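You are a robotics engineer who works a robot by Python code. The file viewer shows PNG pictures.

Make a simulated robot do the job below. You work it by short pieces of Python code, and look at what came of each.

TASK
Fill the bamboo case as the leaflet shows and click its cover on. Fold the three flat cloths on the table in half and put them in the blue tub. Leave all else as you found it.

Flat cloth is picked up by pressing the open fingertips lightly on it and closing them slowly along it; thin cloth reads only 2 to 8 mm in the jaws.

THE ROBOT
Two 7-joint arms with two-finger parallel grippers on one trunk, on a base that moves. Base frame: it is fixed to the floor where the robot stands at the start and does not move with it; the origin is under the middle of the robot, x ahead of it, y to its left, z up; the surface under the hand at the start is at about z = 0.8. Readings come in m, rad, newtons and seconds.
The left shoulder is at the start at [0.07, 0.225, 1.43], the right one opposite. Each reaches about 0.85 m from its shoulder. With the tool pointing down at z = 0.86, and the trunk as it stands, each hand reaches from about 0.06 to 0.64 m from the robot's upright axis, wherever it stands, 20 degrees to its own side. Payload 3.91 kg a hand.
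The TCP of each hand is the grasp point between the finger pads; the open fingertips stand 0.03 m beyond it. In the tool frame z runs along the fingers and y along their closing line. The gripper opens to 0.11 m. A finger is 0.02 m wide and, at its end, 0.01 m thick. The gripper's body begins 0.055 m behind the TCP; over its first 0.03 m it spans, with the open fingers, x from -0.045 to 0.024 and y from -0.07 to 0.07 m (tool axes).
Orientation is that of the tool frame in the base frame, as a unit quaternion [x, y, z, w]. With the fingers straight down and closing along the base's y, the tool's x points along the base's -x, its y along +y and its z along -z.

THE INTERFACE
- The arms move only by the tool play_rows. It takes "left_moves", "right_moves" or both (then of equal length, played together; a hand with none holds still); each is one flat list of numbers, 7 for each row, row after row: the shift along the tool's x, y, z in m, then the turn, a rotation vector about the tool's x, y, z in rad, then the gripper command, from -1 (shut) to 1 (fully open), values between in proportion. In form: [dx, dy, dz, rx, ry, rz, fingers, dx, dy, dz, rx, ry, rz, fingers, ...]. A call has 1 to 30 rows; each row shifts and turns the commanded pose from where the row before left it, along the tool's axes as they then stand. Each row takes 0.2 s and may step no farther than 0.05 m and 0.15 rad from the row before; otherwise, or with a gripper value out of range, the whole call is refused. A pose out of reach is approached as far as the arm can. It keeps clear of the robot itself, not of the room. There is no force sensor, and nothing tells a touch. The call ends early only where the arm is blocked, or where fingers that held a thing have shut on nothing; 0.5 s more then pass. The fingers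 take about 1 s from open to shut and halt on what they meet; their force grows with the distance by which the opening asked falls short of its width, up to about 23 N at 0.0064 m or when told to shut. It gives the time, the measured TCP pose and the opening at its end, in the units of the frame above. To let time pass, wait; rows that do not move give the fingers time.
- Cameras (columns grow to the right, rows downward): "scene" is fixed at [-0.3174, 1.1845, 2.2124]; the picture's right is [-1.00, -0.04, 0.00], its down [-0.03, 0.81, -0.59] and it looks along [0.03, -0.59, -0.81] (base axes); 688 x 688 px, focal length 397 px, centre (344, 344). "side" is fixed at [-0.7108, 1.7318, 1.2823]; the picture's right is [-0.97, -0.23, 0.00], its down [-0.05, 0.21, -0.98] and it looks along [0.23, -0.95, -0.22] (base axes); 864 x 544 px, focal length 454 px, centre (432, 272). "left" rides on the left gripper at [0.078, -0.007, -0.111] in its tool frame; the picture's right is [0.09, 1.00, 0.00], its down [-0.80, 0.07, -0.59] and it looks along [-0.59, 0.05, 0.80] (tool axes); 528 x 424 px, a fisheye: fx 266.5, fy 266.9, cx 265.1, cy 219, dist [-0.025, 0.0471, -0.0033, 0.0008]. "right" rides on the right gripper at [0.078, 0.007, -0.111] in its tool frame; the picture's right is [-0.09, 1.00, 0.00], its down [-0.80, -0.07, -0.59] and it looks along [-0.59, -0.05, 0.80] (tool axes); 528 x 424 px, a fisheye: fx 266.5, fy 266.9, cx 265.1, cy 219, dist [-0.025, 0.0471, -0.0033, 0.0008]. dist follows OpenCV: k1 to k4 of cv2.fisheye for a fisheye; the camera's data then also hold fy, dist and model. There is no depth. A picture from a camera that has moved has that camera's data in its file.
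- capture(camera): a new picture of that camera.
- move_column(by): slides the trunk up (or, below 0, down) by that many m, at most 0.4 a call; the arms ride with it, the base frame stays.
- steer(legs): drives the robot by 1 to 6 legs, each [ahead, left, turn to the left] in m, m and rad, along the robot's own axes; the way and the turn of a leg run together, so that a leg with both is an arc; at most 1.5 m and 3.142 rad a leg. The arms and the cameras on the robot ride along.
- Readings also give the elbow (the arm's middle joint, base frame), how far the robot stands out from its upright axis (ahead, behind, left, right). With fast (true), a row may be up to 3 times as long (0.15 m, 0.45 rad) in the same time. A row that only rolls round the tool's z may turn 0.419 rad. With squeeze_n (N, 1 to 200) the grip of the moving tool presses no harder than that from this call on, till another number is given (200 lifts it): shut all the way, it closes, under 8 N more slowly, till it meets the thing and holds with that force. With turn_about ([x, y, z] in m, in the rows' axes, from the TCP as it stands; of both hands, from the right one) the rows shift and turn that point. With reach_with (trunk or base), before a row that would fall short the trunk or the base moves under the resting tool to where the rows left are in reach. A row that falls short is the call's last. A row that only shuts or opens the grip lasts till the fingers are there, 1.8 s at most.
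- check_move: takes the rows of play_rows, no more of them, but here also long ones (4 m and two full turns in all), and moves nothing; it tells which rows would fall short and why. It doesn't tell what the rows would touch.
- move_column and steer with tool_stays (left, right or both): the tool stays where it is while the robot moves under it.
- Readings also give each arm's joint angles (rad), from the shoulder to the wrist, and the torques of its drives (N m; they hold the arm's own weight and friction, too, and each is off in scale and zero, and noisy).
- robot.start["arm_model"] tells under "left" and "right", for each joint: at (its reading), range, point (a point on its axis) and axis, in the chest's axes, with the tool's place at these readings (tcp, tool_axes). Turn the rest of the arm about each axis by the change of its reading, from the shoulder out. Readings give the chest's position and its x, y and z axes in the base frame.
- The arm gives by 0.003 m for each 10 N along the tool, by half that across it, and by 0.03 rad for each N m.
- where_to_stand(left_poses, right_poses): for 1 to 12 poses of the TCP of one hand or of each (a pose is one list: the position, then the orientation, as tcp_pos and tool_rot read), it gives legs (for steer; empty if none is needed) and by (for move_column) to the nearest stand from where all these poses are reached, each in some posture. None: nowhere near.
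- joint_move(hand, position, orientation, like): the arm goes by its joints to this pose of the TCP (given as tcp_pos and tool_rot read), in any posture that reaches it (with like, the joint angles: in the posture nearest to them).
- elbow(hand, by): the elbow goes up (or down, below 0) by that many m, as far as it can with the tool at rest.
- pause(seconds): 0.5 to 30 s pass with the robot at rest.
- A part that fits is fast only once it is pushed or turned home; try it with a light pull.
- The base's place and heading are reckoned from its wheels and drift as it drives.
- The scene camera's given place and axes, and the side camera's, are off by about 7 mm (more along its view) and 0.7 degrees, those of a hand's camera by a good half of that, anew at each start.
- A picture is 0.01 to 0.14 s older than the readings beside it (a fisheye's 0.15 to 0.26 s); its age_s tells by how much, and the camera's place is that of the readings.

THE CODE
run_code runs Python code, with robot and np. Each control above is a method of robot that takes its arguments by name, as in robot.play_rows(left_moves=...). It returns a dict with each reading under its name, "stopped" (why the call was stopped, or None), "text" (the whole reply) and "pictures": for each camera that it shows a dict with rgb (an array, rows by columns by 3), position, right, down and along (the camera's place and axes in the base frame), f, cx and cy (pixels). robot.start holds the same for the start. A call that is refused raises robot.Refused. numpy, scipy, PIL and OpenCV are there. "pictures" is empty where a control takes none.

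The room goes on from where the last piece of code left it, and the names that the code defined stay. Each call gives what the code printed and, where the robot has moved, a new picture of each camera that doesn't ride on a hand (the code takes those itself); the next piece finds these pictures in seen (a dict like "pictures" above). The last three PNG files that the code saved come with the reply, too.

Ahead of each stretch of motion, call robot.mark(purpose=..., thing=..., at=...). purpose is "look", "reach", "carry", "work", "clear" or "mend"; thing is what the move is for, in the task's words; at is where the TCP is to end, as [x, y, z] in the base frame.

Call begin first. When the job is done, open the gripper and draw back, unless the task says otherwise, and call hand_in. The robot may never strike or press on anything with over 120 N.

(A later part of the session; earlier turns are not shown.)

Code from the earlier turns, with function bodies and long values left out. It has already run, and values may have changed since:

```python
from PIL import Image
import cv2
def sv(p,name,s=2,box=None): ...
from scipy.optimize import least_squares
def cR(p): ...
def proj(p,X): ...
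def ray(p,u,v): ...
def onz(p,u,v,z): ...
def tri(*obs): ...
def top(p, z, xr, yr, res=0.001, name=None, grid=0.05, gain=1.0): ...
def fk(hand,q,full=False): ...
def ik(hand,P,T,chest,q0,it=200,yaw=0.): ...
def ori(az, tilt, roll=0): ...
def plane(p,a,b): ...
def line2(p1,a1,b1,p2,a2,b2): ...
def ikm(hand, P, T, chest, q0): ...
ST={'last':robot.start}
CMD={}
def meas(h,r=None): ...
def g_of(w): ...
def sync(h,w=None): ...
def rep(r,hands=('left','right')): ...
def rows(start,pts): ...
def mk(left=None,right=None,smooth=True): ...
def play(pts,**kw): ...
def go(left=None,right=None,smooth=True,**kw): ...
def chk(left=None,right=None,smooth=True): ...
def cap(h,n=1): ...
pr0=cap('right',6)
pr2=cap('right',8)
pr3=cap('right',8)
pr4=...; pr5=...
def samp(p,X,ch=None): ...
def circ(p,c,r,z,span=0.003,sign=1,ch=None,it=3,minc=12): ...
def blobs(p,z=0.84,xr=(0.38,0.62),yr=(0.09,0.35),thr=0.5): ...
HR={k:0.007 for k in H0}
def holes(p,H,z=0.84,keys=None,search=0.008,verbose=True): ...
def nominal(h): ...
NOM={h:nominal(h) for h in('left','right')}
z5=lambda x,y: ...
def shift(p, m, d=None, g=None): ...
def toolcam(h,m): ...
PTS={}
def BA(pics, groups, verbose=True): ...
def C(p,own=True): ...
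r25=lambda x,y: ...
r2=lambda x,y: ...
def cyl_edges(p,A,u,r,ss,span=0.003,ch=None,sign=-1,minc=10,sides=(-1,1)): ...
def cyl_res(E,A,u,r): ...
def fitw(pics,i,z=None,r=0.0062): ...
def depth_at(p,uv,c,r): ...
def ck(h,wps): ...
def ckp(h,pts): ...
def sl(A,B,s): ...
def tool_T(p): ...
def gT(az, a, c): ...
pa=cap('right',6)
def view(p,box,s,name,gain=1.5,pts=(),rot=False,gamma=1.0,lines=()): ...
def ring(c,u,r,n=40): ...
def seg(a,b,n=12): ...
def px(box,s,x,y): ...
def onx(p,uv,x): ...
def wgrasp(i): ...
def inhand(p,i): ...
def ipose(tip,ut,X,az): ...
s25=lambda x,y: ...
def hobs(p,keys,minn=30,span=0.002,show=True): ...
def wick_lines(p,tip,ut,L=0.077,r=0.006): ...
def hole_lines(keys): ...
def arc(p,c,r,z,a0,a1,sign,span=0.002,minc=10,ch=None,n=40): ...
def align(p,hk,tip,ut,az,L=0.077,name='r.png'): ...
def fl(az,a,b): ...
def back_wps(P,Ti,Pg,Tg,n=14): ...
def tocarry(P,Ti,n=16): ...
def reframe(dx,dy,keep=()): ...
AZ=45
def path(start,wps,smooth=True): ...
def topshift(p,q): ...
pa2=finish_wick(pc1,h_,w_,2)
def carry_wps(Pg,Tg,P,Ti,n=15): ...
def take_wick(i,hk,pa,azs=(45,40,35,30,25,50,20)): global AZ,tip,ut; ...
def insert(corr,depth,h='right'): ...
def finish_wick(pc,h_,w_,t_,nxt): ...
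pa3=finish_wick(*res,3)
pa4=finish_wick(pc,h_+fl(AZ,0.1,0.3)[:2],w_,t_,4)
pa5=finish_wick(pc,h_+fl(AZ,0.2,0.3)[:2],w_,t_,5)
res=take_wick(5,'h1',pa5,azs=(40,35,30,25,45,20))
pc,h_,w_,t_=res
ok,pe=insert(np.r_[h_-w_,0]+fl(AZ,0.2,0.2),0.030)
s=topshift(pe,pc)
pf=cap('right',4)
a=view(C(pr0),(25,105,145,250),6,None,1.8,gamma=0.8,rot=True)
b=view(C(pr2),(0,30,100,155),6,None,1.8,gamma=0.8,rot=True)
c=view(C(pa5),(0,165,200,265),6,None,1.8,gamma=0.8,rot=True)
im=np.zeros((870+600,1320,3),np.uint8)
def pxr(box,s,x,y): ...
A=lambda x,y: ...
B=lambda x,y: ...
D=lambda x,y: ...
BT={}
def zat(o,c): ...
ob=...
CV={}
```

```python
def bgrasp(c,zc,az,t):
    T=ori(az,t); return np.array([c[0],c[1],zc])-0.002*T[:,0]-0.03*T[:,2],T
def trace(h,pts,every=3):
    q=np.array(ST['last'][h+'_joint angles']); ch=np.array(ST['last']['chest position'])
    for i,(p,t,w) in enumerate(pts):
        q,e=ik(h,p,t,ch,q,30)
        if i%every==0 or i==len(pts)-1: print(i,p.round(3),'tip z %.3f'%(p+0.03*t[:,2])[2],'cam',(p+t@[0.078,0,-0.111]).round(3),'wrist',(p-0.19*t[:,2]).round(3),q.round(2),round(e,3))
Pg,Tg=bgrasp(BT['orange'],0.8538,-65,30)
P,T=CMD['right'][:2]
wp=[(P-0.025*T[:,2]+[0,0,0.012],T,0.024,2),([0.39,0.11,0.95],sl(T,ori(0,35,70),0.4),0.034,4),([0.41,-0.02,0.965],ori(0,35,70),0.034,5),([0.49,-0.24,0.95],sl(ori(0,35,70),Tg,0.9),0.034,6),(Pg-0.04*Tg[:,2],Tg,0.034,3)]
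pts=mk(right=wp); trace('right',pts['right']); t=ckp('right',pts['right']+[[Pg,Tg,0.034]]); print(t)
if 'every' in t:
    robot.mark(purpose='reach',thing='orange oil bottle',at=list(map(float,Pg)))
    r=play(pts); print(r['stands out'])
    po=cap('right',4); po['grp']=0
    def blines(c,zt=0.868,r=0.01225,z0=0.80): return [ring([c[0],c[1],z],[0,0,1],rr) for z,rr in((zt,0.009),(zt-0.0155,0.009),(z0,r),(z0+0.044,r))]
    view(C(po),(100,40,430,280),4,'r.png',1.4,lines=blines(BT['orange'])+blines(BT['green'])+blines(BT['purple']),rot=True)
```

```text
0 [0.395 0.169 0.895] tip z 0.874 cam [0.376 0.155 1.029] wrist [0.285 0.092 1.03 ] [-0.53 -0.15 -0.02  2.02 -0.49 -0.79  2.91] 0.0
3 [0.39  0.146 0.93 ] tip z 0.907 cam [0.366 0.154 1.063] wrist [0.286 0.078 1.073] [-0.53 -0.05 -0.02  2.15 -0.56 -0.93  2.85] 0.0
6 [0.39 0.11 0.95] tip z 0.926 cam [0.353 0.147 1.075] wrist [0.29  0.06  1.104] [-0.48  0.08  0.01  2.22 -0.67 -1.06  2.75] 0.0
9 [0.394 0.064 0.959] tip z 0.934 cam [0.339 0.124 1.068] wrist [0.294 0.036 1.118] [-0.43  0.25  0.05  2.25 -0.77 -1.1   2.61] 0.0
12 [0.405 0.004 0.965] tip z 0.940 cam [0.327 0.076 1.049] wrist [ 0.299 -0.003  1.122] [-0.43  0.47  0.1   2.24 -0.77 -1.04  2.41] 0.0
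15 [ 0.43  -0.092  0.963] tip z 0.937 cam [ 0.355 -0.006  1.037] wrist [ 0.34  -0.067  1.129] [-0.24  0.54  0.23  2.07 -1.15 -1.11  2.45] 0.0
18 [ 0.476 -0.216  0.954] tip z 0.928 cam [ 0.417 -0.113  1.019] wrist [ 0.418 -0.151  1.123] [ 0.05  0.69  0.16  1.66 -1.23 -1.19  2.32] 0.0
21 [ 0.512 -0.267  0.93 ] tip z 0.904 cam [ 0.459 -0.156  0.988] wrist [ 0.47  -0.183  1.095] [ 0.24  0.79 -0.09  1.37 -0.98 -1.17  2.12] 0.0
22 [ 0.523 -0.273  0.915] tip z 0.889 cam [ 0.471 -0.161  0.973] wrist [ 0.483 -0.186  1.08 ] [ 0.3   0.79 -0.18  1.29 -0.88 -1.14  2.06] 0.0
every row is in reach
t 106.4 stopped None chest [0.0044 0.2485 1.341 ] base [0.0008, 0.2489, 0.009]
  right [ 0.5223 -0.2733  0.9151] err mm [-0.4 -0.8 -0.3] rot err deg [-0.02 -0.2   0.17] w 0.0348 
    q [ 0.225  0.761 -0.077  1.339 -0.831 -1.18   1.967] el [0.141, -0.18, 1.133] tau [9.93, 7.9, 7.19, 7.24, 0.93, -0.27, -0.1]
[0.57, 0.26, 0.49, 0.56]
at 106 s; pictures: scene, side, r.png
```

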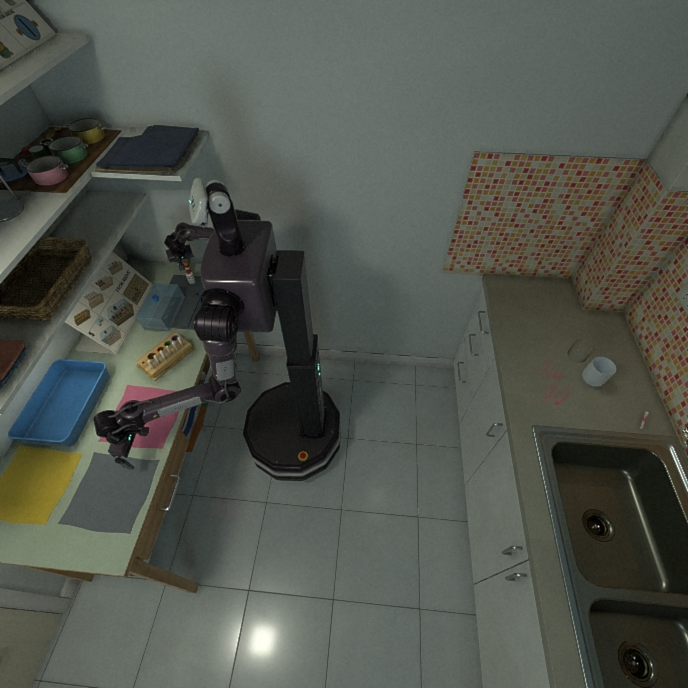

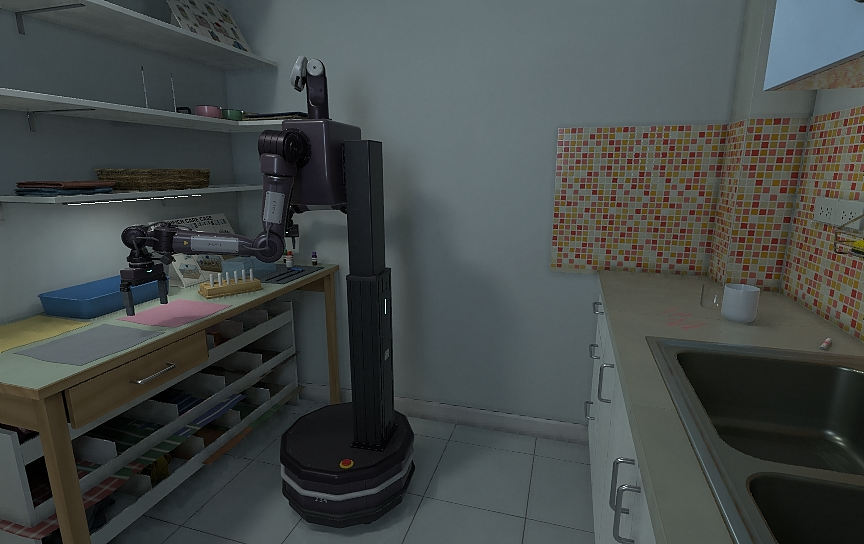

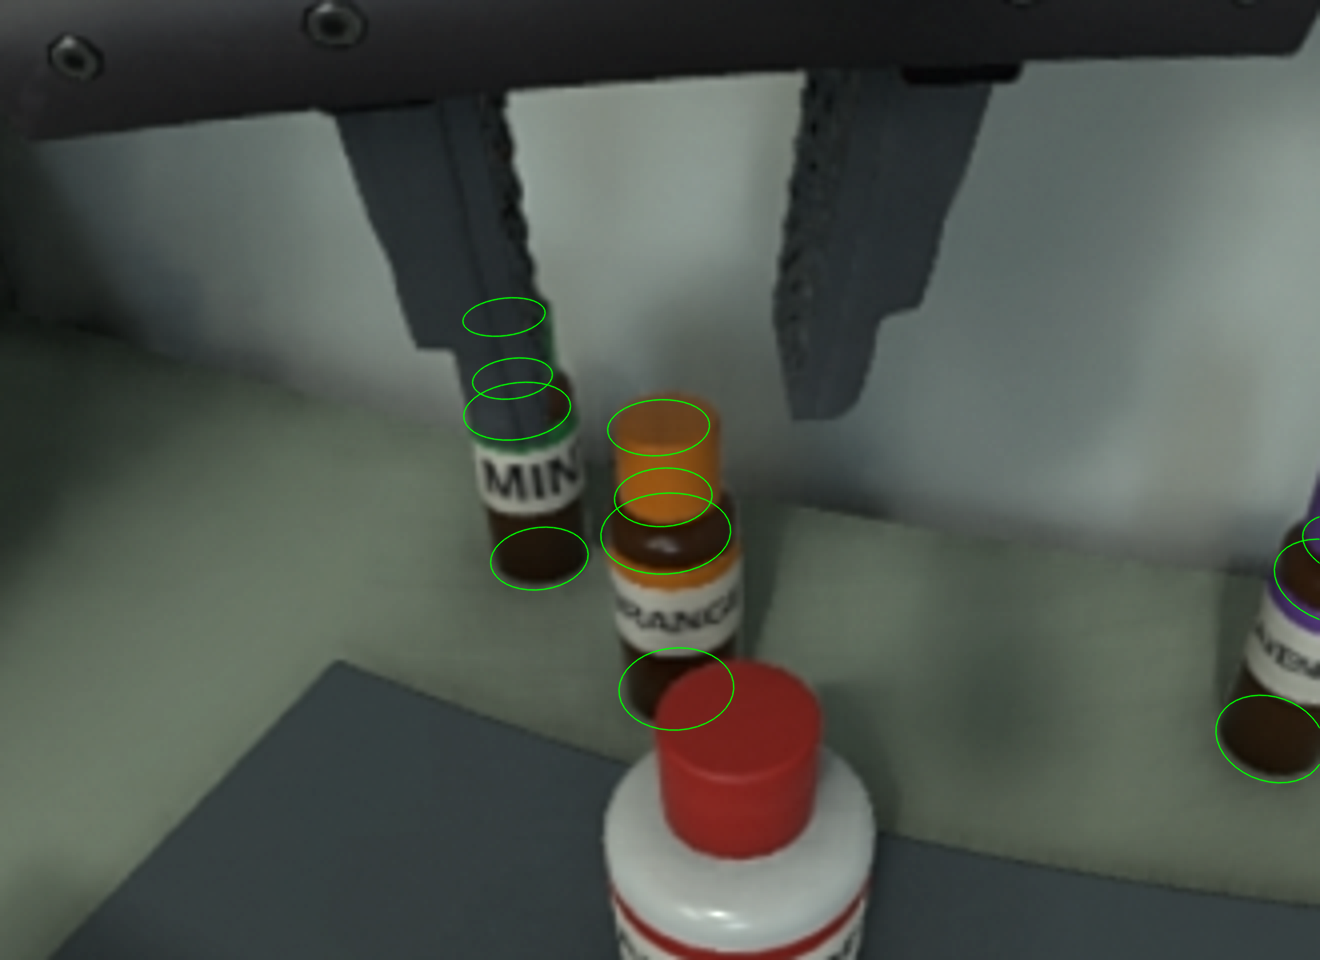

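```python
CH={'orange':lambda im:im[...,0]-im[...,2],'green':lambda im:im[...,1]-im[...,0],'purple':lambda im:(im[...,0]+im[...,2])/2-im[...,1],'big':lambda im:im[...,0]-im[...,1]}
def fitcap(pics,k,c,zt,w=None):
    c=np.array(c[:2],float); r=0.009; u=np.array([0,0,1.])
    for it in range(2):
        Es=[cyl_edges(p,np.r_[c,zt],u,r,np.linspace(-0.011,-0.003,8),span=0.004,ch=CH[k],minc=6) for p in pics]; E=sum(Es,[])
        s=least_squares(lambda x:cyl_res(E,np.r_[x[:2],zt],u,x[2]),np.r_[c,r],loss='cauchy',f_scale=0.4,x_scale=0.001); c=s.x[:2]; r=s.x[2]
    print(k,c,'d %.2f'%(2e3*r),[len(e) for e in Es],[round(float(np.mean(cyl_res(e,np.r_[c,zt],u,r))),2) for e in Es if e]); return c
c=fitcap([C(po),C(pa5),C(pa4),C(pa3)],'orange',BT['orange'],0.868)
X,e=tri((C(po),*pxr((100,40,430,280),4,667,422)),D(432,964)); print(X,e)
X2,e=tri((C(po),*pxr((100,40,430,280),4,739,718)),D(231,930)); print(X2,e)
fitcap([C(po),C(pa5),C(pa4),C(pa3)],'big',BT['big'],0.878)
```

```text
orange [ 0.535  -0.3019] d 18.04 [16, 16, 16, 16] [0.02, -0.03, 0.75, -0.34]
[ 0.5354 -0.3029  0.8685] [array([ 0.4, -0.6]), array([-0.3,  0.2])]
[ 0.5005 -0.2328  0.8789] [array([ 0.7, -0.9]), array([-0.4,  0.3])]
big [ 0.5002 -0.2323] d 18.35 [16, 16, 16, 16] [0.02, -0.01, 0.73, -0.57]
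at 106 s; pictures: none, as the robot has not moved
```

```python
BT['orange']=np.array([0.5353,-0.3024,0.8685]); BT['big']=np.array([0.5003,-0.2326,0.8789])
def bottle_grip(k,c,zt,az,t,z0):
    global bt,bu
    e=meas('right')[0]-CMD['right'][0]
    Pg,Tg=bgrasp(c,zt-0.0142,az,t); Pg=Pg-0.7*np.clip(e,-0.0015,0.0015)
    r=go(right=[(Pg-0.008*Tg[:,2],Tg,0.034,2),(Pg,Tg,0.034,1),(None,None,None,1),(None,None,0.0,1)])
    pb=cap('right',3); pb['grp']=0; T=tool_T(pb)
    bt=T.T@(np.array([c[0],c[1],z0])-pb['tcp'][0]); print('bottom in hand',bt); bu=T.T@[0,0,-1.]; print(bu); bt[1]=0; bu[1]=0; bu/=np.linalg.norm(bu)
    assert r['stopped'] is None and 0.014<r['right_width']<0.02
    return pb
def bpose(X,az):
    T=ori(az,np.degrees(np.arctan2(bu[0],bu[2]))); return np.array(X)-T@bt,T
def bottle_carry(k,az=30):
    Pg,Tg=CMD['right'][:2]; P,Ti=bpose(PTS[k]+[0,0,0.004],az)
    up=0.905-(Pg+Tg@bt)[2]
    wp=[(Pg+[0,0,0.02],Tg,0,2),(Pg+[-0.012,0.012,up],Tg,0,3),([0.455,-0.08,Pg[2]+up+0.008],sl(Tg,Ti,0.4),0,6),(P+[-0.008,-0.02,0.06],sl(Tg,Ti,0.98),0,8),(P+[0,0,0.022],Ti,0,2),(P,Ti,0,2)]
    pts=mk(right=wp); print(np.array([p+t@bt for p,t,w in pts['right']])[::2].round(3).tolist())
    t=ckp('right',pts['right']+[[P-[0,0,0.033],Ti,0]]); print(t); assert 'every' in t
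    robot.mark(purpose='carry',thing={'big':'descaler bottle'}.get(k,k+' oil bottle'),at=list(map(float,P-[0,0,0.032])))
    r=play(pts); pc=cap('right',4); pc['grp']=0; return pc
def bmodel(p,k,H=0.0685,r=0.01225):
    P=p['tcp'][0]; T=tool_T(p); X=P+T@bt; u=T@bu
    return [ring(X,u,r),ring(X-0.044*u,u,r),ring(X-H*u,u,0.009),ring(X-(H-0.0155)*u,u,0.009),ring(PTS[k],[0,0,1],HR[k])]
pb=bottle_grip('orange',BT['orange'],0.8685,-65,30,0.80)
pc=bottle_carry('orange')
a=view(C(pb),(215,80,305,240),6,None,1.8,lines=bmodel(pb,'orange'),rot=True,gamma=0.8); b=view(C(pc),(215,80,305,240),6,None,1.8,lines=bmodel(pc,'orange'),rot=True,gamma=0.8)
Image.fromarray(np.hstack([a,b])).save('r4.png')
view(C(pc),(0,0,528,290),2.5,'r.png',1.2,rot=True);
```

```text
t 108.1 stopped None chest [0.0045 0.2483 1.341 ] base [0.0008, 0.2489, 0.009]
  right [ 0.5297 -0.2908  0.8816] err mm [-0.3 -1.   0.1] rot err deg [ 0.06 -0.12  0.06] w 0.0175 
    q [ 0.278  0.777 -0.197  1.197 -0.677 -1.072  1.881] el [0.151, -0.182, 1.138] tau [9.92, 8.28, 7.2, 7.31, 0.93, -0.09, -0.05]
bottom in hand [0.0296 0.     0.0771]
[ 0.499  -0.0017  0.8666]
[[0.535, -0.302, 0.807], [0.534, -0.3, 0.848], [0.523, -0.29, 0.905], [0.505, -0.246, 0.91], [0.479, -0.166, 0.912], [0.467, -0.086, 0.913], [0.471, -0.009, 0.913], [0.481, 0.073, 0.911], [0.491, 0.145, 0.908], [0.5, 0.193, 0.903], [0.508, 0.213, 0.865], [0.508, 0.213, 0.843]]
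every row is in reach
t 113.6 stopped None chest [0.0043 0.2503 1.3411] base [0.0008, 0.2489, 0.009]
  right [0.4955 0.2067 0.9238] err mm [-1.   0.2 -0.9] rot err deg [-0.31 -0.3   0.15] w 0.0175 
    q [ 0.223  0.342 -0.552  1.758 -0.796 -1.077  0.932] el [0.152, -0.065, 1.066] tau [9.16, -0.23, 4.61, 10.39, 0.68, 0.64, 0.04]
at 114 s; pictures: scene, side, r4.png, r.png
```

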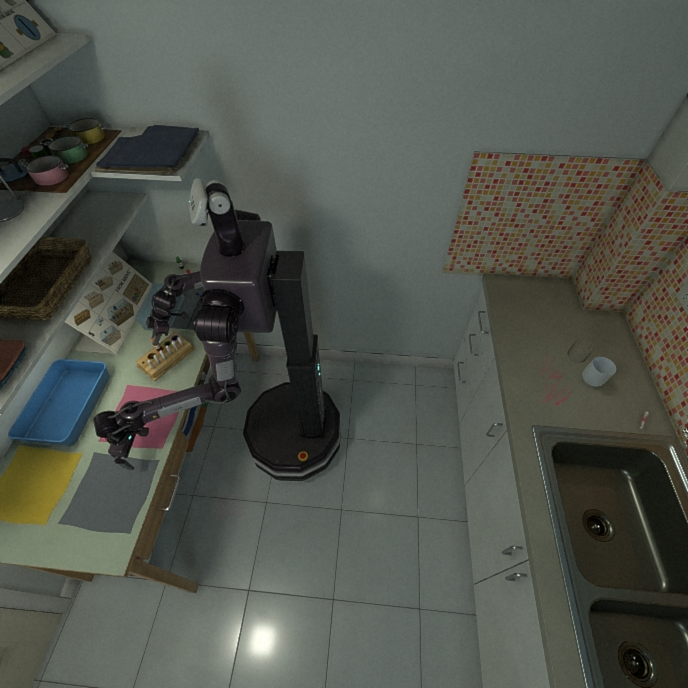

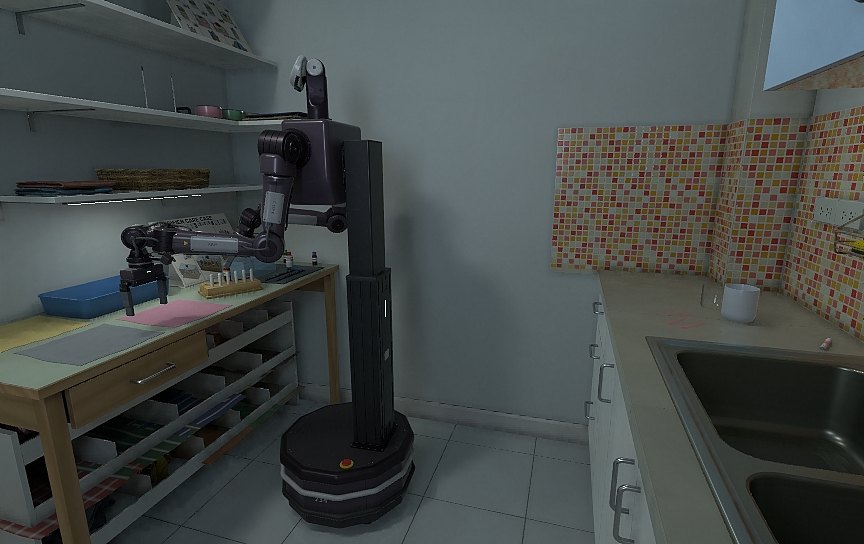

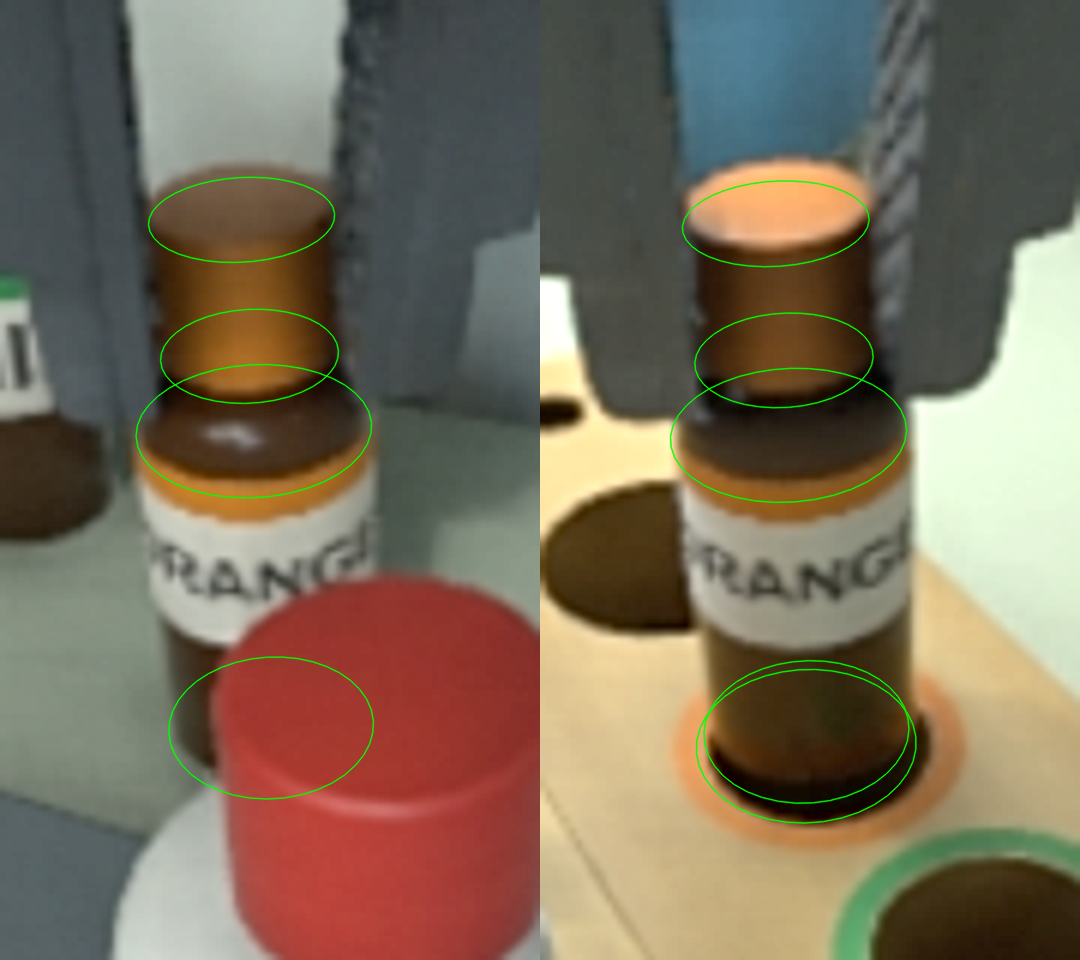

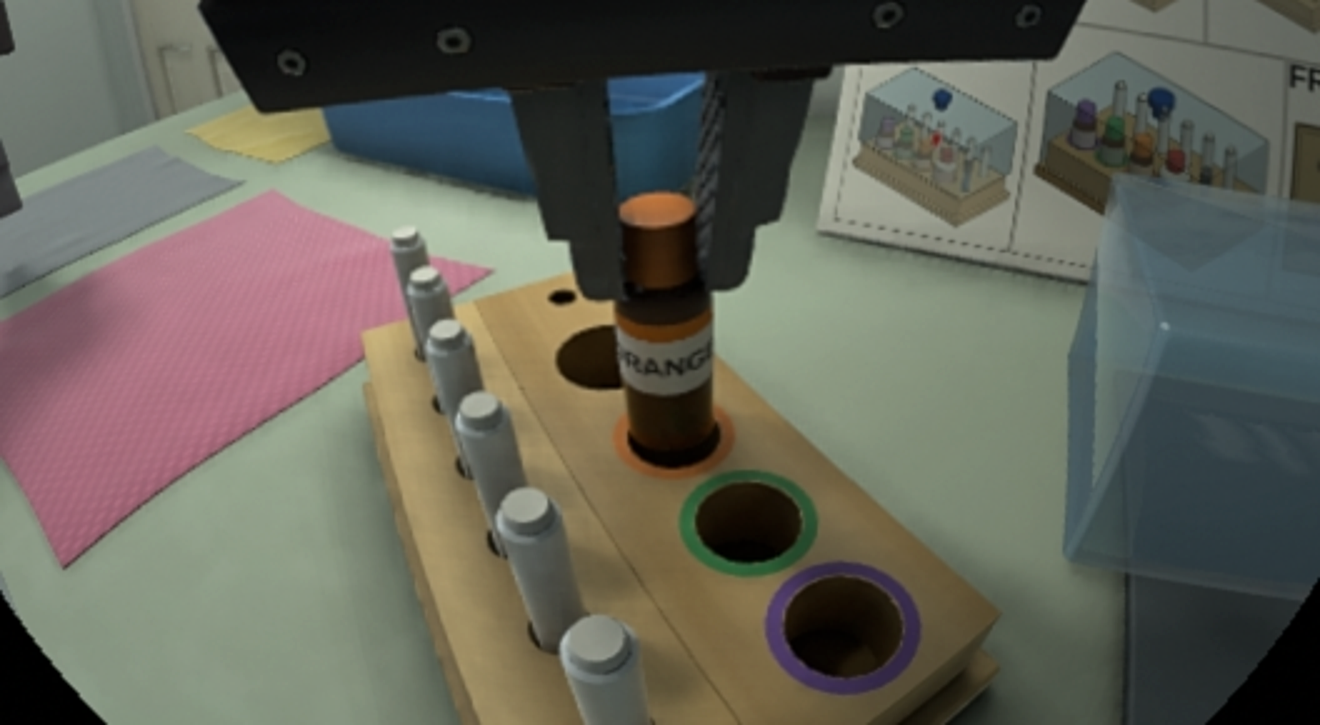

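```python
def tool_P(p): return np.asarray(p['position'])-tool_T(p)@NOM[p['hand']][1]
def balign(p,k,az,r=0.01225,H=0.0685,name='r.png',hsign=1,bsign=-1):
    c=C(p,False); P=tool_P(p); T=tool_T(p); X=P+T@bt; u=T@bu; z=PTS[k][2]
    f=np.array([np.cos(np.radians(az)),np.sin(np.radians(az))]); FL=np.array([f,[-f[1],f[0]]])
    print('bottom height %.1f'%((X[2]-z)*1e3),'model-hole',np.round(FL@(X-PTS[k])[:2]*1e3,2),'lean',np.round(np.degrees(FL@u[:2]),2))
    h,nh=arc(c,PTS[k],HR[k],z,az+105,az+255,1); print('hole seen-model',np.round(FL@(h-PTS[k][:2])*1e3,2),nh)
    Ls=[ring(np.r_[h,z],[0,0,1],HR[k])]
    for nm,ss in (('low',np.linspace(-0.018,-0.006,10)),('label',np.linspace(-0.038,-0.026,10))):
        E=cyl_edges(c,X,u,r,ss,span=0.002,sign=0,minc=5); n=np.r_[FL[1],0]
        s=least_squares(lambda x:cyl_res(E,X+n*x[0],u,x[1]),[0,r],loss='cauchy',f_scale=0.2,x_scale=0.001)
        print(nm,'left %.2f  d %.2f'%(s.x[0]*1e3,s.x[1]*2e3),len(E),'res %.2f'%np.median(np.abs(s.fun)))
    w,nw=arc(c,X[:2]+0.002*f,r-0.0007,X[2],az+125,az+235,bsign,span=0.003,minc=4)
    if w is not None: print('bottom seen-model',np.round(FL@(w-X[:2])*1e3,2),nw,' bottom-hole',np.round(FL@(w-h)*1e3,2)); Ls.append(ring(np.r_[w,X[2]],[0,0,1],r-0.0007))
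    uv=proj(c,X).round().astype(int); box=(uv[0]-38,uv[1]-28,uv[0]+38,uv[1]+55)
    Image.fromarray(np.hstack([view(c,box,8,None,2,lines=Ls,rot=True,gamma=0.8),view(c,box,8,None,2,rot=True,gamma=0.8)])).save(name)
    return h,w
T=tool_T(pb); bt=T.T@(np.array([*BT['orange'][:2],0.80])-tool_P(pb)); print(bt); bt[1]=0
hobs(pc,['purple','green','big','brush'])
balign(pc,'orange',30)
# body diameter from views at known distance
for nm,p,k in (('po',po,'orange'),('po',po,'purple'),('pa5',pa5,'purple'),('pa5',pa5,'orange'),('pb',pb,'orange')):
    c=C(p); X=np.r_[BT[k][:2],0.80]; u=np.array([0,0,-1.]); n=np.cross(u,X-c['position']); n/=np.linalg.norm(n)
    for ss in (np.linspace(-0.018,-0.006,10),np.linspace(-0.038,-0.026,10)):
        E=cyl_edges(c,X,u,0.01225,ss,span=0.003,sign=0,minc=5)
        s=least_squares(lambda x:cyl_res(E,X+n*x[0],u,x[1]),[0,0.012],loss='cauchy',f_scale=0.2,x_scale=0.001); print(nm,k,np.round(s.x*[1e3,2e3],2),len(E),'%.2f'%np.median(np.abs(s.fun)))
```

```text
[ 0.0291 -0.0002  0.0771]
   purple [ 0.48 -1.59] d 26.82 72 0.07
   green [ 0.44 -1.53] d 26.78 72 0.07
   big [ 0.32 -1.31] d 35.20 46 0.14
   brush [ 0.39 -1.76] d 10.39 69 0.19
bottom height 3.2 model-hole [-0.2  -0.42] lean [ 0.07 -0.54]
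hole seen-model [-0.53 -1.6 ] 40
low left -0.46  d 23.73 20 res 0.06
label left -0.23  d 24.84 20 res 0.12
bottom seen-model [ 1.72 -0.94] 29  bottom-hole [2.06 0.24]
po orange [-0.1  22.73] 18 0.15
po orange [ 0.68 24.66] 20 0.41
po purple [ 0.11 23.11] 20 0.07
po purple [ 0.19 24.23] 19 0.30
pa5 purple [ 0.34 23.79] 20 0.10
pa5 purple [ 0.55 24.61] 20 0.25
pa5 orange [-0.06 24.08] 20 0.16
pa5 orange [ 0.55 25.08] 19 0.05
pb orange [1771.04 3552.72] 10 0.00
pb orange [ 0.19 24.73] 19 0.37
at 114 s; pictures: r.png
```

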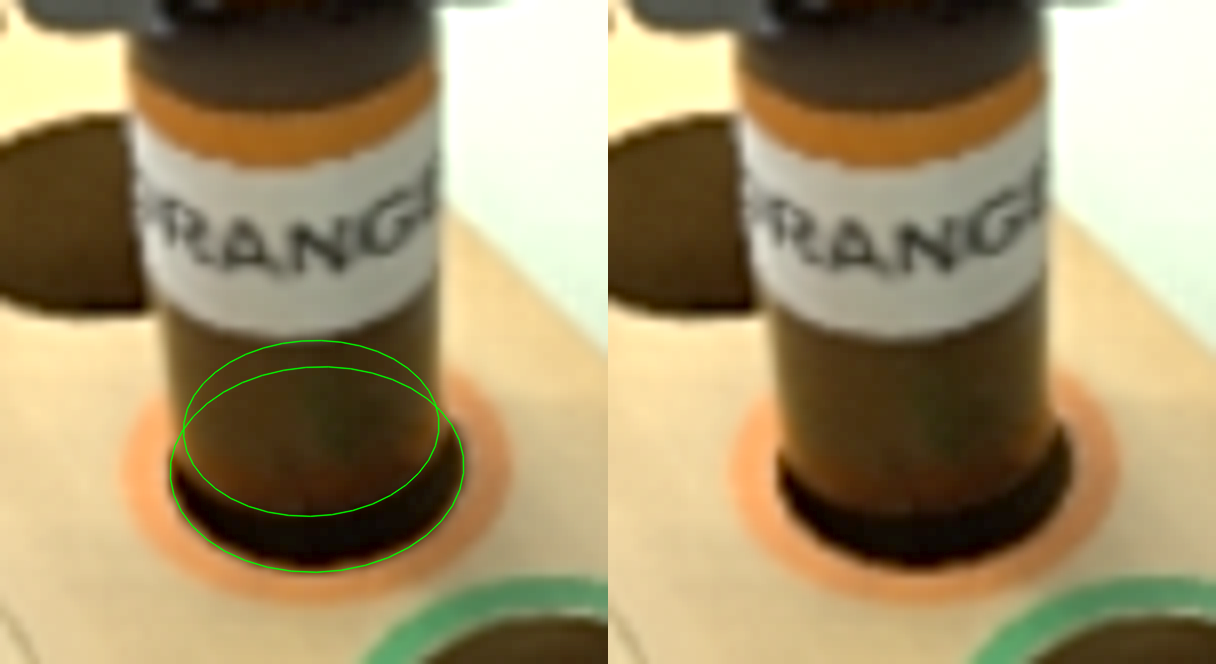

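```python
Pc=CMD['right'][0]+fl(30,-1.2,-0.6)
go(right=[(Pc-[0,0,0.002],None,None,1),(Pc-[0,0,0.008],None,None,2)])
pd=cap('right',3); pd['grp']=0
c=C(pd,False); X=tool_P(pd)+tool_T(pd)@bt; uv=proj(c,X).round().astype(int); box=(uv[0]-45,uv[1]-30,uv[0]+45,uv[1]+110)
Image.fromarray(np.hstack([view(C(pc),box,6,None,2,rot=True,gamma=0.8),view(c,box,6,None,2,rot=True,gamma=0.8)])).save('r.png')
hobs(pd,['purple','green']);
```

```text
t 114.6 stopped None chest [0.0043 0.2503 1.3411] base [0.0008, 0.249, 0.009]
  right [0.4948 0.205  0.9161] err mm [-1.  -0.4 -0.6] rot err deg [-0.2  -0.27  0.18] w 0.0175 
    q [ 0.22   0.358 -0.569  1.745 -0.763 -1.054  0.916] el [0.151, -0.07, 1.067] tau [9.21, -0.37, 5.22, 9.7, 0.8, 0.35, -0.01]
   purple [ 0.35 -1.3 ] d 26.83 72 0.07
   green [ 0.21 -1.23] d 26.77 72 0.07
at 115 s; pictures: scene, side, r.png
```

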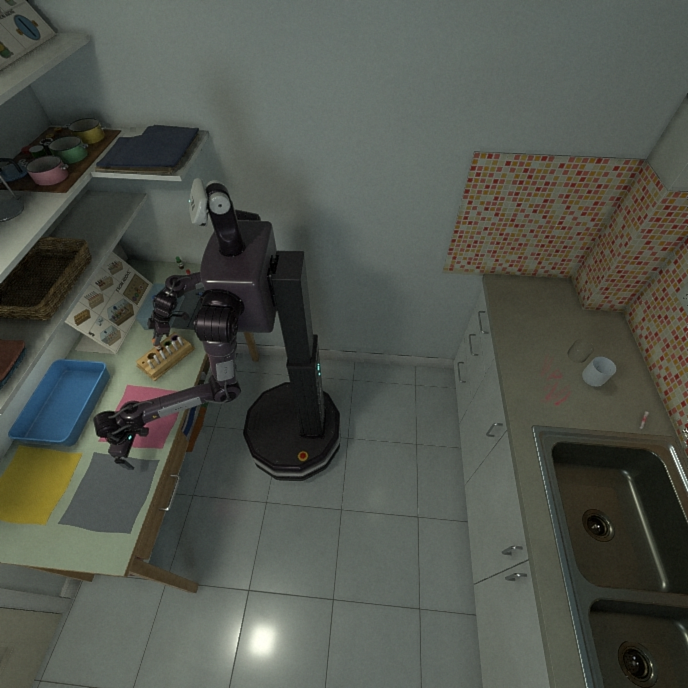

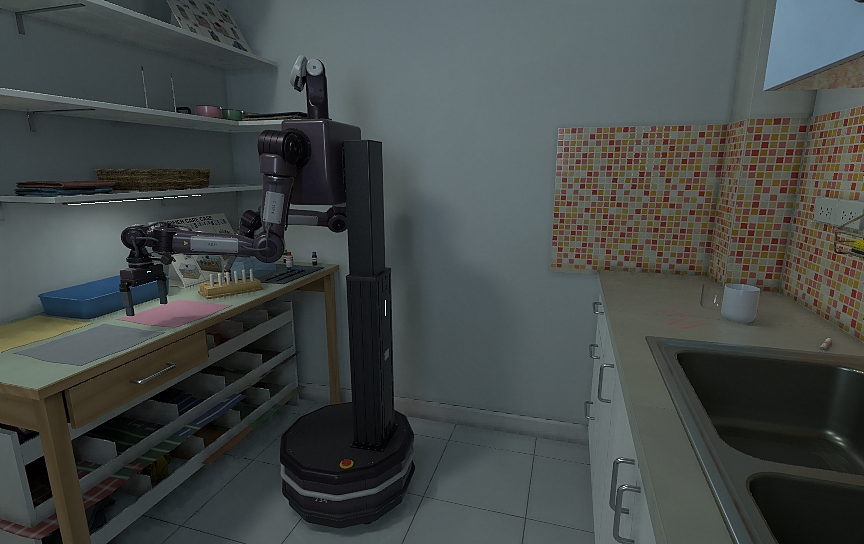

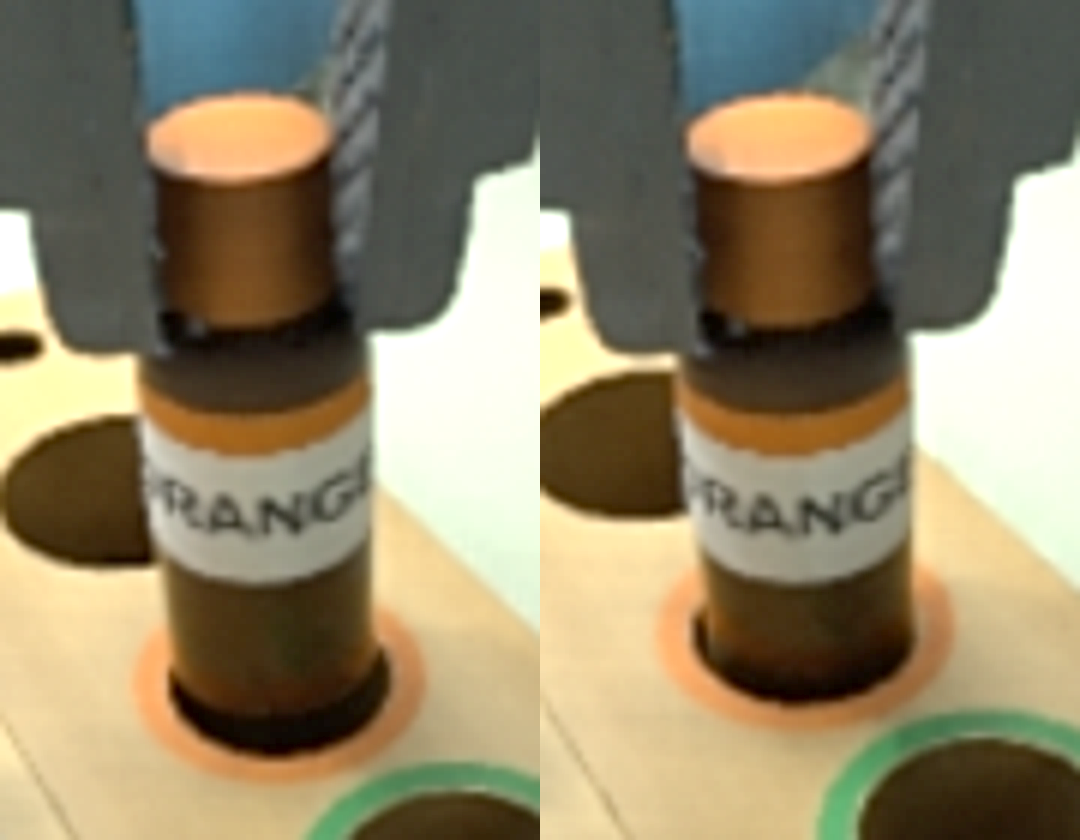

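```python
def capshift(p,q):
    a=cv2.cvtColor(p['rgb'],cv2.COLOR_RGB2GRAY)[134:186,240:276].astype(np.float32); b=cv2.cvtColor(q['rgb'],cv2.COLOR_RGB2GRAY)[140:180,246:270].astype(np.float32)
    m=cv2.matchTemplate(a,b,cv2.TM_CCOEFF_NORMED); j=np.unravel_index(m.argmax(),m.shape); return np.array(j)-6,m.max()
Pc=CMD['right'][0]+fl(30,0,0.8)
r=go(right=[(Pc-[0,0,0.004],None,None,1),(Pc-[0,0,0.0245],None,None,3)])
pe=cap('right',3); pe['grp']=0; s=capshift(pe,pd); print(s)
assert r['stopped'] is None and np.abs(s[0]).max()<=1
robot.mark(purpose='clear',thing='orange oil bottle',at=list(map(float,CMD['right'][0]+[0,0,0.04])))
go(right=[(None,None,0.034,1)])
pf=cap('right',3); pf['grp']=0
box=(205,105,315,235)
Image.fromarray(np.hstack([view(C(pe),box,5,None,2,rot=True,gamma=0.8),view(C(pf),box,5,None,2,rot=True,gamma=0.8)])).save('r4.png')
def to_bottle(k,az,t,zt):
    Pg,Tg=bgrasp(BT[k],zt-0.0142,az,t); P,T=CMD['right'][:2]
    Pp=Pg-0.04*Tg[:,2]
    wp=[(P-0.02*T[:,2]+[0,0,0.012],T,0.034,2),([0.45,P[1]-0.09,0.96],sl(T,Tg,0.15),0.034,3),([min(0.47,Pp[0]),-0.17,0.96],sl(T,Tg,0.8),0.034,7),(Pp+[-0.012,0.022,0.022],Tg,0.034,3),(Pp,Tg,0.034,2)]
    pts=mk(right=wp); t=ckp('right',pts['right']+[[Pg,Tg,0.034]]); print(t); assert 'every' in t
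    robot.mark(purpose='reach',thing={'big':'descaler bottle'}.get(k,k+' oil bottle'),at=list(map(float,Pg)))
    r=play(pts); print(r['stands out']); po=cap('right',4); po['grp']=0
    return po
BT['green']=BT['green']+[-0.0015,0.0003,0.001]
po2=to_bottle('green',-68,30,0.8685)
view(C(po2),(160,70,370,250),5,'r.png',1.6,lines=blines(BT['green'],0.8685),rot=True)
cg=fitcap([C(po2),C(pa3),C(pa2)],'green',BT['green'],0.8685);cg=fitcap([C(po2),C(pr0),C(pr2)],'green',BT['green'],0.8685)
```

```text
t 115.7 stopped None chest [0.0033 0.2501 1.3412] base [0.0008, 0.2489, 0.009]
  right [0.4942 0.2053 0.8936] err mm [-1.2 -0.8  1.4] rot err deg [-0.17 -0.37  0.17] w 0.0175 
    q [ 0.225  0.389 -0.639  1.7   -0.644 -0.997  0.864] el [0.151, -0.077, 1.07] tau [8.12, 0.76, 3.42, 7.48, 0.58, 0.39, -0.11]
(array([0, 0]), np.float32(0.9192862))
t 116.7 stopped None chest [0.0042 0.2503 1.3411] base [0.0008, 0.249, 0.009]
  right [0.4943 0.205  0.8919] err mm [-1.1 -1.1 -0.3] rot err deg [-0.17 -0.37  0.17] w 0.0335 
    q [ 0.225  0.391 -0.642  1.7   -0.641 -0.993  0.862] el [0.151, -0.078, 1.07] tau [8.99, 0.16, 4.44, 10.32, 0.87, 0.52, -0.12]
every row is in reach
t 121.4 stopped None chest [0.0048 0.2484 1.3406] base [0.0008, 0.2489, 0.009]
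  right [ 0.5698 -0.3029  0.9166] err mm [-0.4 -0.5  0.7] rot err deg [-0.17  0.06  0.09] w 0.0335 
    q [ 0.386  0.623 -0.04   1.112 -0.419 -1.234  1.475] el [0.183, -0.149, 1.122] tau [11.53, 7.55, 5.52, 8.89, 0.95, 0.21, 0.0]
[0.62, 0.26, 0.49, 0.59]
green [ 0.5872 -0.3333] d 11.49 [16, 16, 16] [-3.05, 0.14, -1.57]
green [ 0.5833 -0.3314] d 17.24 [16, 16, 16] [0.02, -0.47, 0.35]
at 121 s; pictures: scene, side, r4.png, r.png
```

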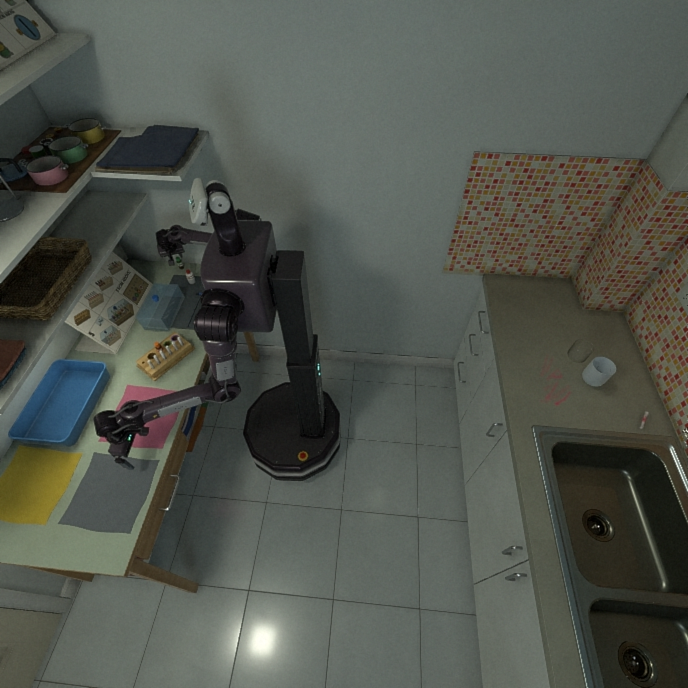

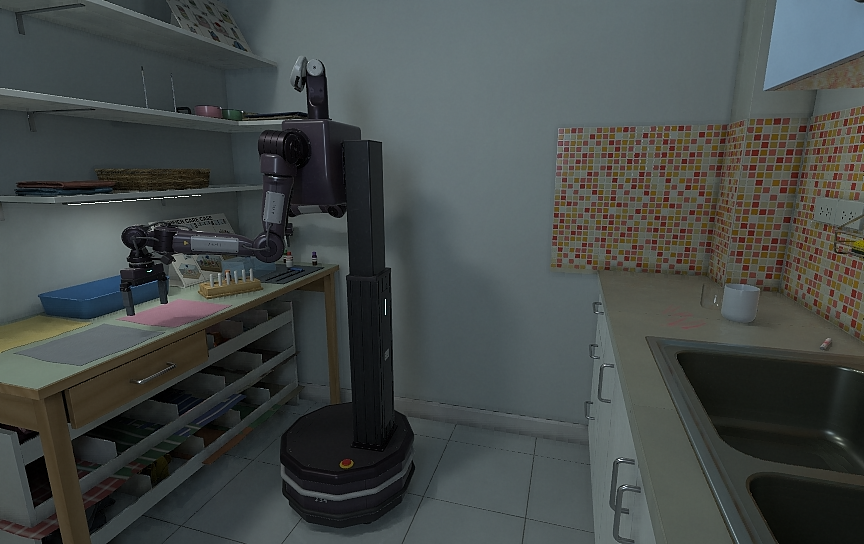

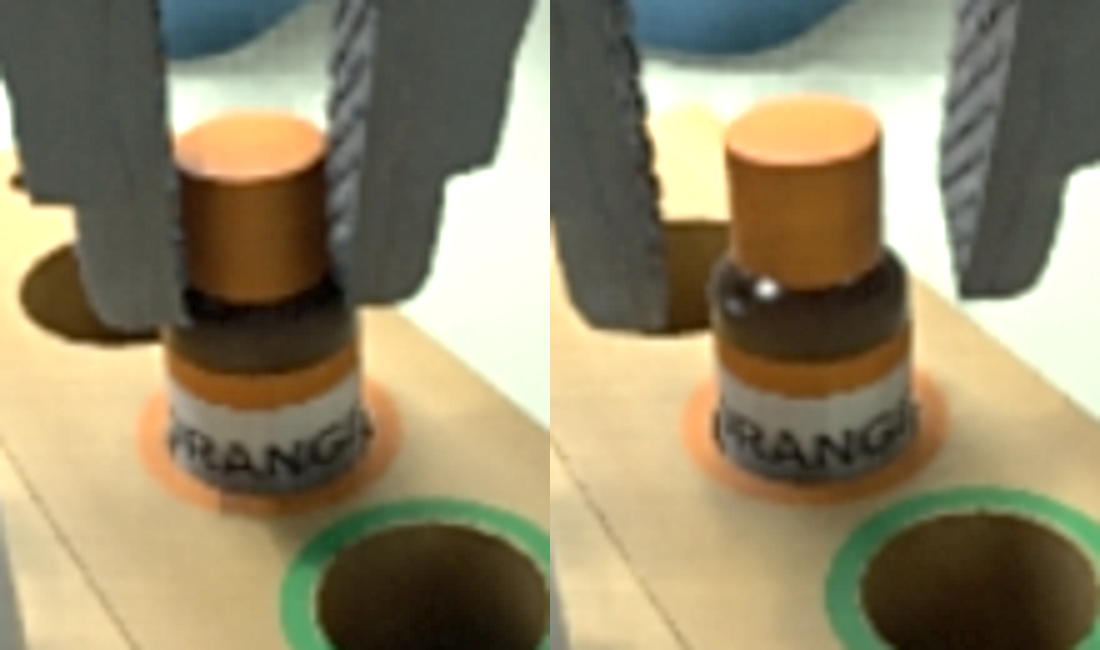

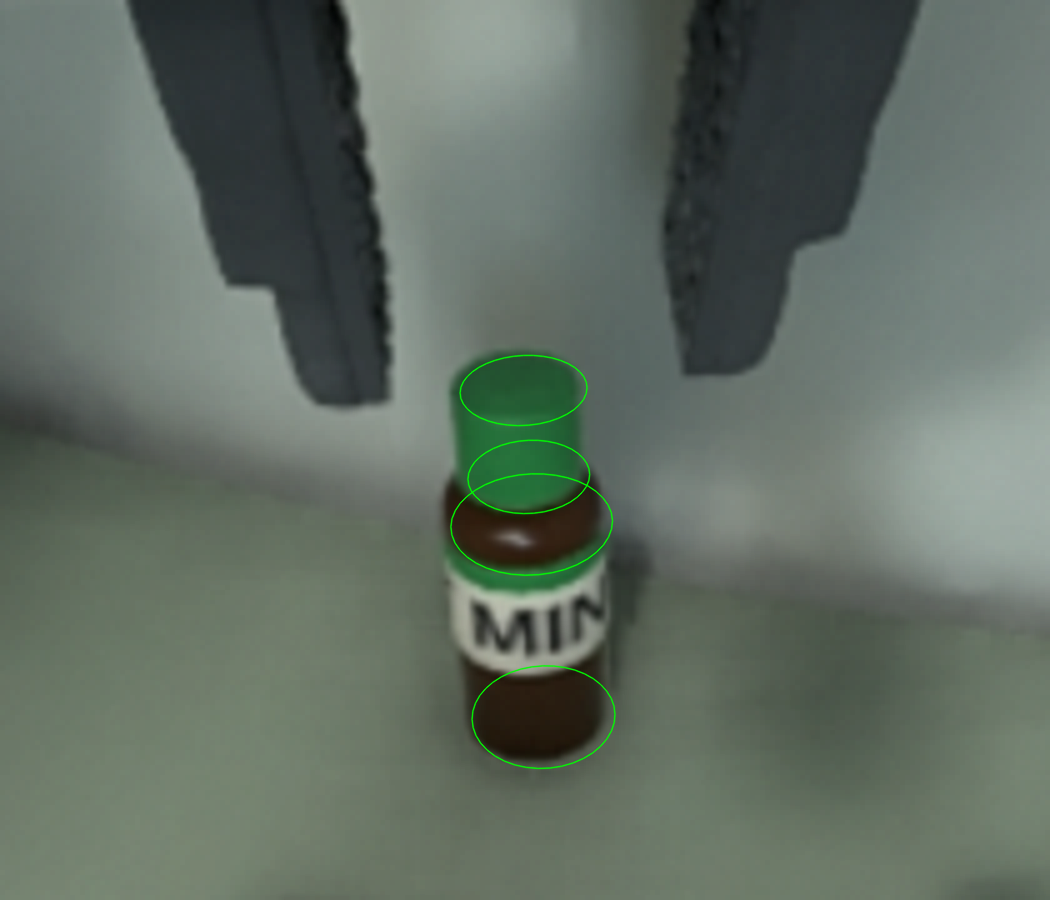

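```python
BT['green']=BT['green']+fl(-68,0,1.2); print(BT['green'])
def regrip_model(pb,k,z0):
    global bt
    T=tool_T(pb); bt=T.T@(np.array([*BT[k][:2],z0])-tool_P(pb)); print(bt); bt[1]=0
pb2=bottle_grip('green',BT['green'],0.8685,-68,30,0.80); regrip_model(pb2,'green',0.80)
for k in HR: PTS[k]=PTS[k]+[0.0003,-0.0013,0]
def bottle_carry(k,az=30,back=0.012):
    Pg,Tg=CMD['right'][:2]; P,Ti=bpose(PTS[k]+[0,0,0.004]+fl(az,-0.5,0.3),az)
    up=0.905-(Pg+Tg@bt)[2]
    wp=[(Pg+[0,0,0.02],Tg,0,2),(Pg+[-back,0.015,up],Tg,0,3),([min(0.455,Pg[0]+0.02),-0.08,Pg[2]+up+0.008],sl(Tg,Ti,0.4),0,6),(P+[-0.008,-0.02,0.06],sl(Tg,Ti,0.98),0,7),(P+[0,0,0.022],Ti,0,2),(P,Ti,0,2)]
    pts=mk(right=wp); print(np.array([p+t@bt for p,t,w in pts['right']])[::2].round(3).tolist())
    print('wrist',np.array([p-0.19*t[:,2] for p,t,w in pts['right']])[:9].round(3).tolist())
    t=ckp('right',pts['right']+[[P-[0,0,0.03],Ti,0]]); print(t); assert 'every' in t
    robot.mark(purpose='carry',thing={'big':'descaler bottle'}.get(k,k+' oil bottle'),at=list(map(float,P-[0,0,0.03])))
    r=play(pts); pc=cap('right',4); pc['grp']=0; return pc
pc2=bottle_carry('green',back=0.03)
hobs(pc2,['purple'])
h_,w_=balign(pc2,'green',30,r=0.012)
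view(C(pc2),(100,40,430,280),3,'r4.png',1.4,rot=True,lines=bmodel(pc2,'green',r=0.012));
```

```text
[ 0.5838 -0.3328  0.8683]
t 123.3 stopped None chest [0.0049 0.2484 1.3406] base [0.0008, 0.2489, 0.009]
  right [ 0.5783 -0.3202  0.8818] err mm [-0.9 -0.   1. ] rot err deg [-0.17  0.06  0.09] w 0.0173 
    q [ 0.471  0.623 -0.141  0.909 -0.333 -1.1    1.426] el [0.202, -0.147, 1.131] tau [12.26, 7.5, 4.91, 8.54, 0.88, 0.18, -0.01]
bottom in hand [0.029  0.0006 0.0777]
[0.5004 0.0031 0.8658]
[0.0284 0.0004 0.0779]
[[0.585, -0.333, 0.806], [0.579, -0.331, 0.847], [0.555, -0.318, 0.905], [0.527, -0.278, 0.909], [0.494, -0.205, 0.912], [0.471, -0.124, 0.913], [0.469, -0.05, 0.913], [0.472, 0.033, 0.911], [0.475, 0.109, 0.908], [0.478, 0.16, 0.903], [0.485, 0.181, 0.865], [0.485, 0.181, 0.843]]
wrist [[0.544, -0.232, 1.052], [0.544, -0.232, 1.065], [0.538, -0.23, 1.093], [0.526, -0.224, 1.131], [0.514, -0.217, 1.151], [0.492, -0.207, 1.154], [0.467, -0.186, 1.155], [0.442, -0.159, 1.157], [0.417, -0.127, 1.158]]
every row is in reach
t 129.1 stopped None chest [0.0041 0.2501 1.3412] base [0.0008, 0.2489, 0.009]
  right [0.4716 0.1728 0.9242] err mm [-1.4 -0.7 -0.6] rot err deg [-0.17 -0.14 -0.17] w 0.0173 
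    q [ 0.017  0.288 -0.342  1.874 -0.791 -1.119  0.738] el [0.096, -0.054, 1.052] tau [7.4, -0.19, 3.03, 10.65, 0.54, 0.51, 0.01]
   purple [ 0.32 -0.93] d 26.83 72 0.07
bottom height 3.4 model-hole [-2.17 -0.4 ] lean [-0.03 -0.31]
hole seen-model [-0.18 -0.84] 40
low left -0.36  d 23.03 20 res 0.10
label left 0.09  d 24.40 20 res 0.07
bottom seen-model [ 2.81 -0.16] 34  bottom-hole [0.82 0.28]
at 129 s; pictures: scene, side, r.png, r4.png
```

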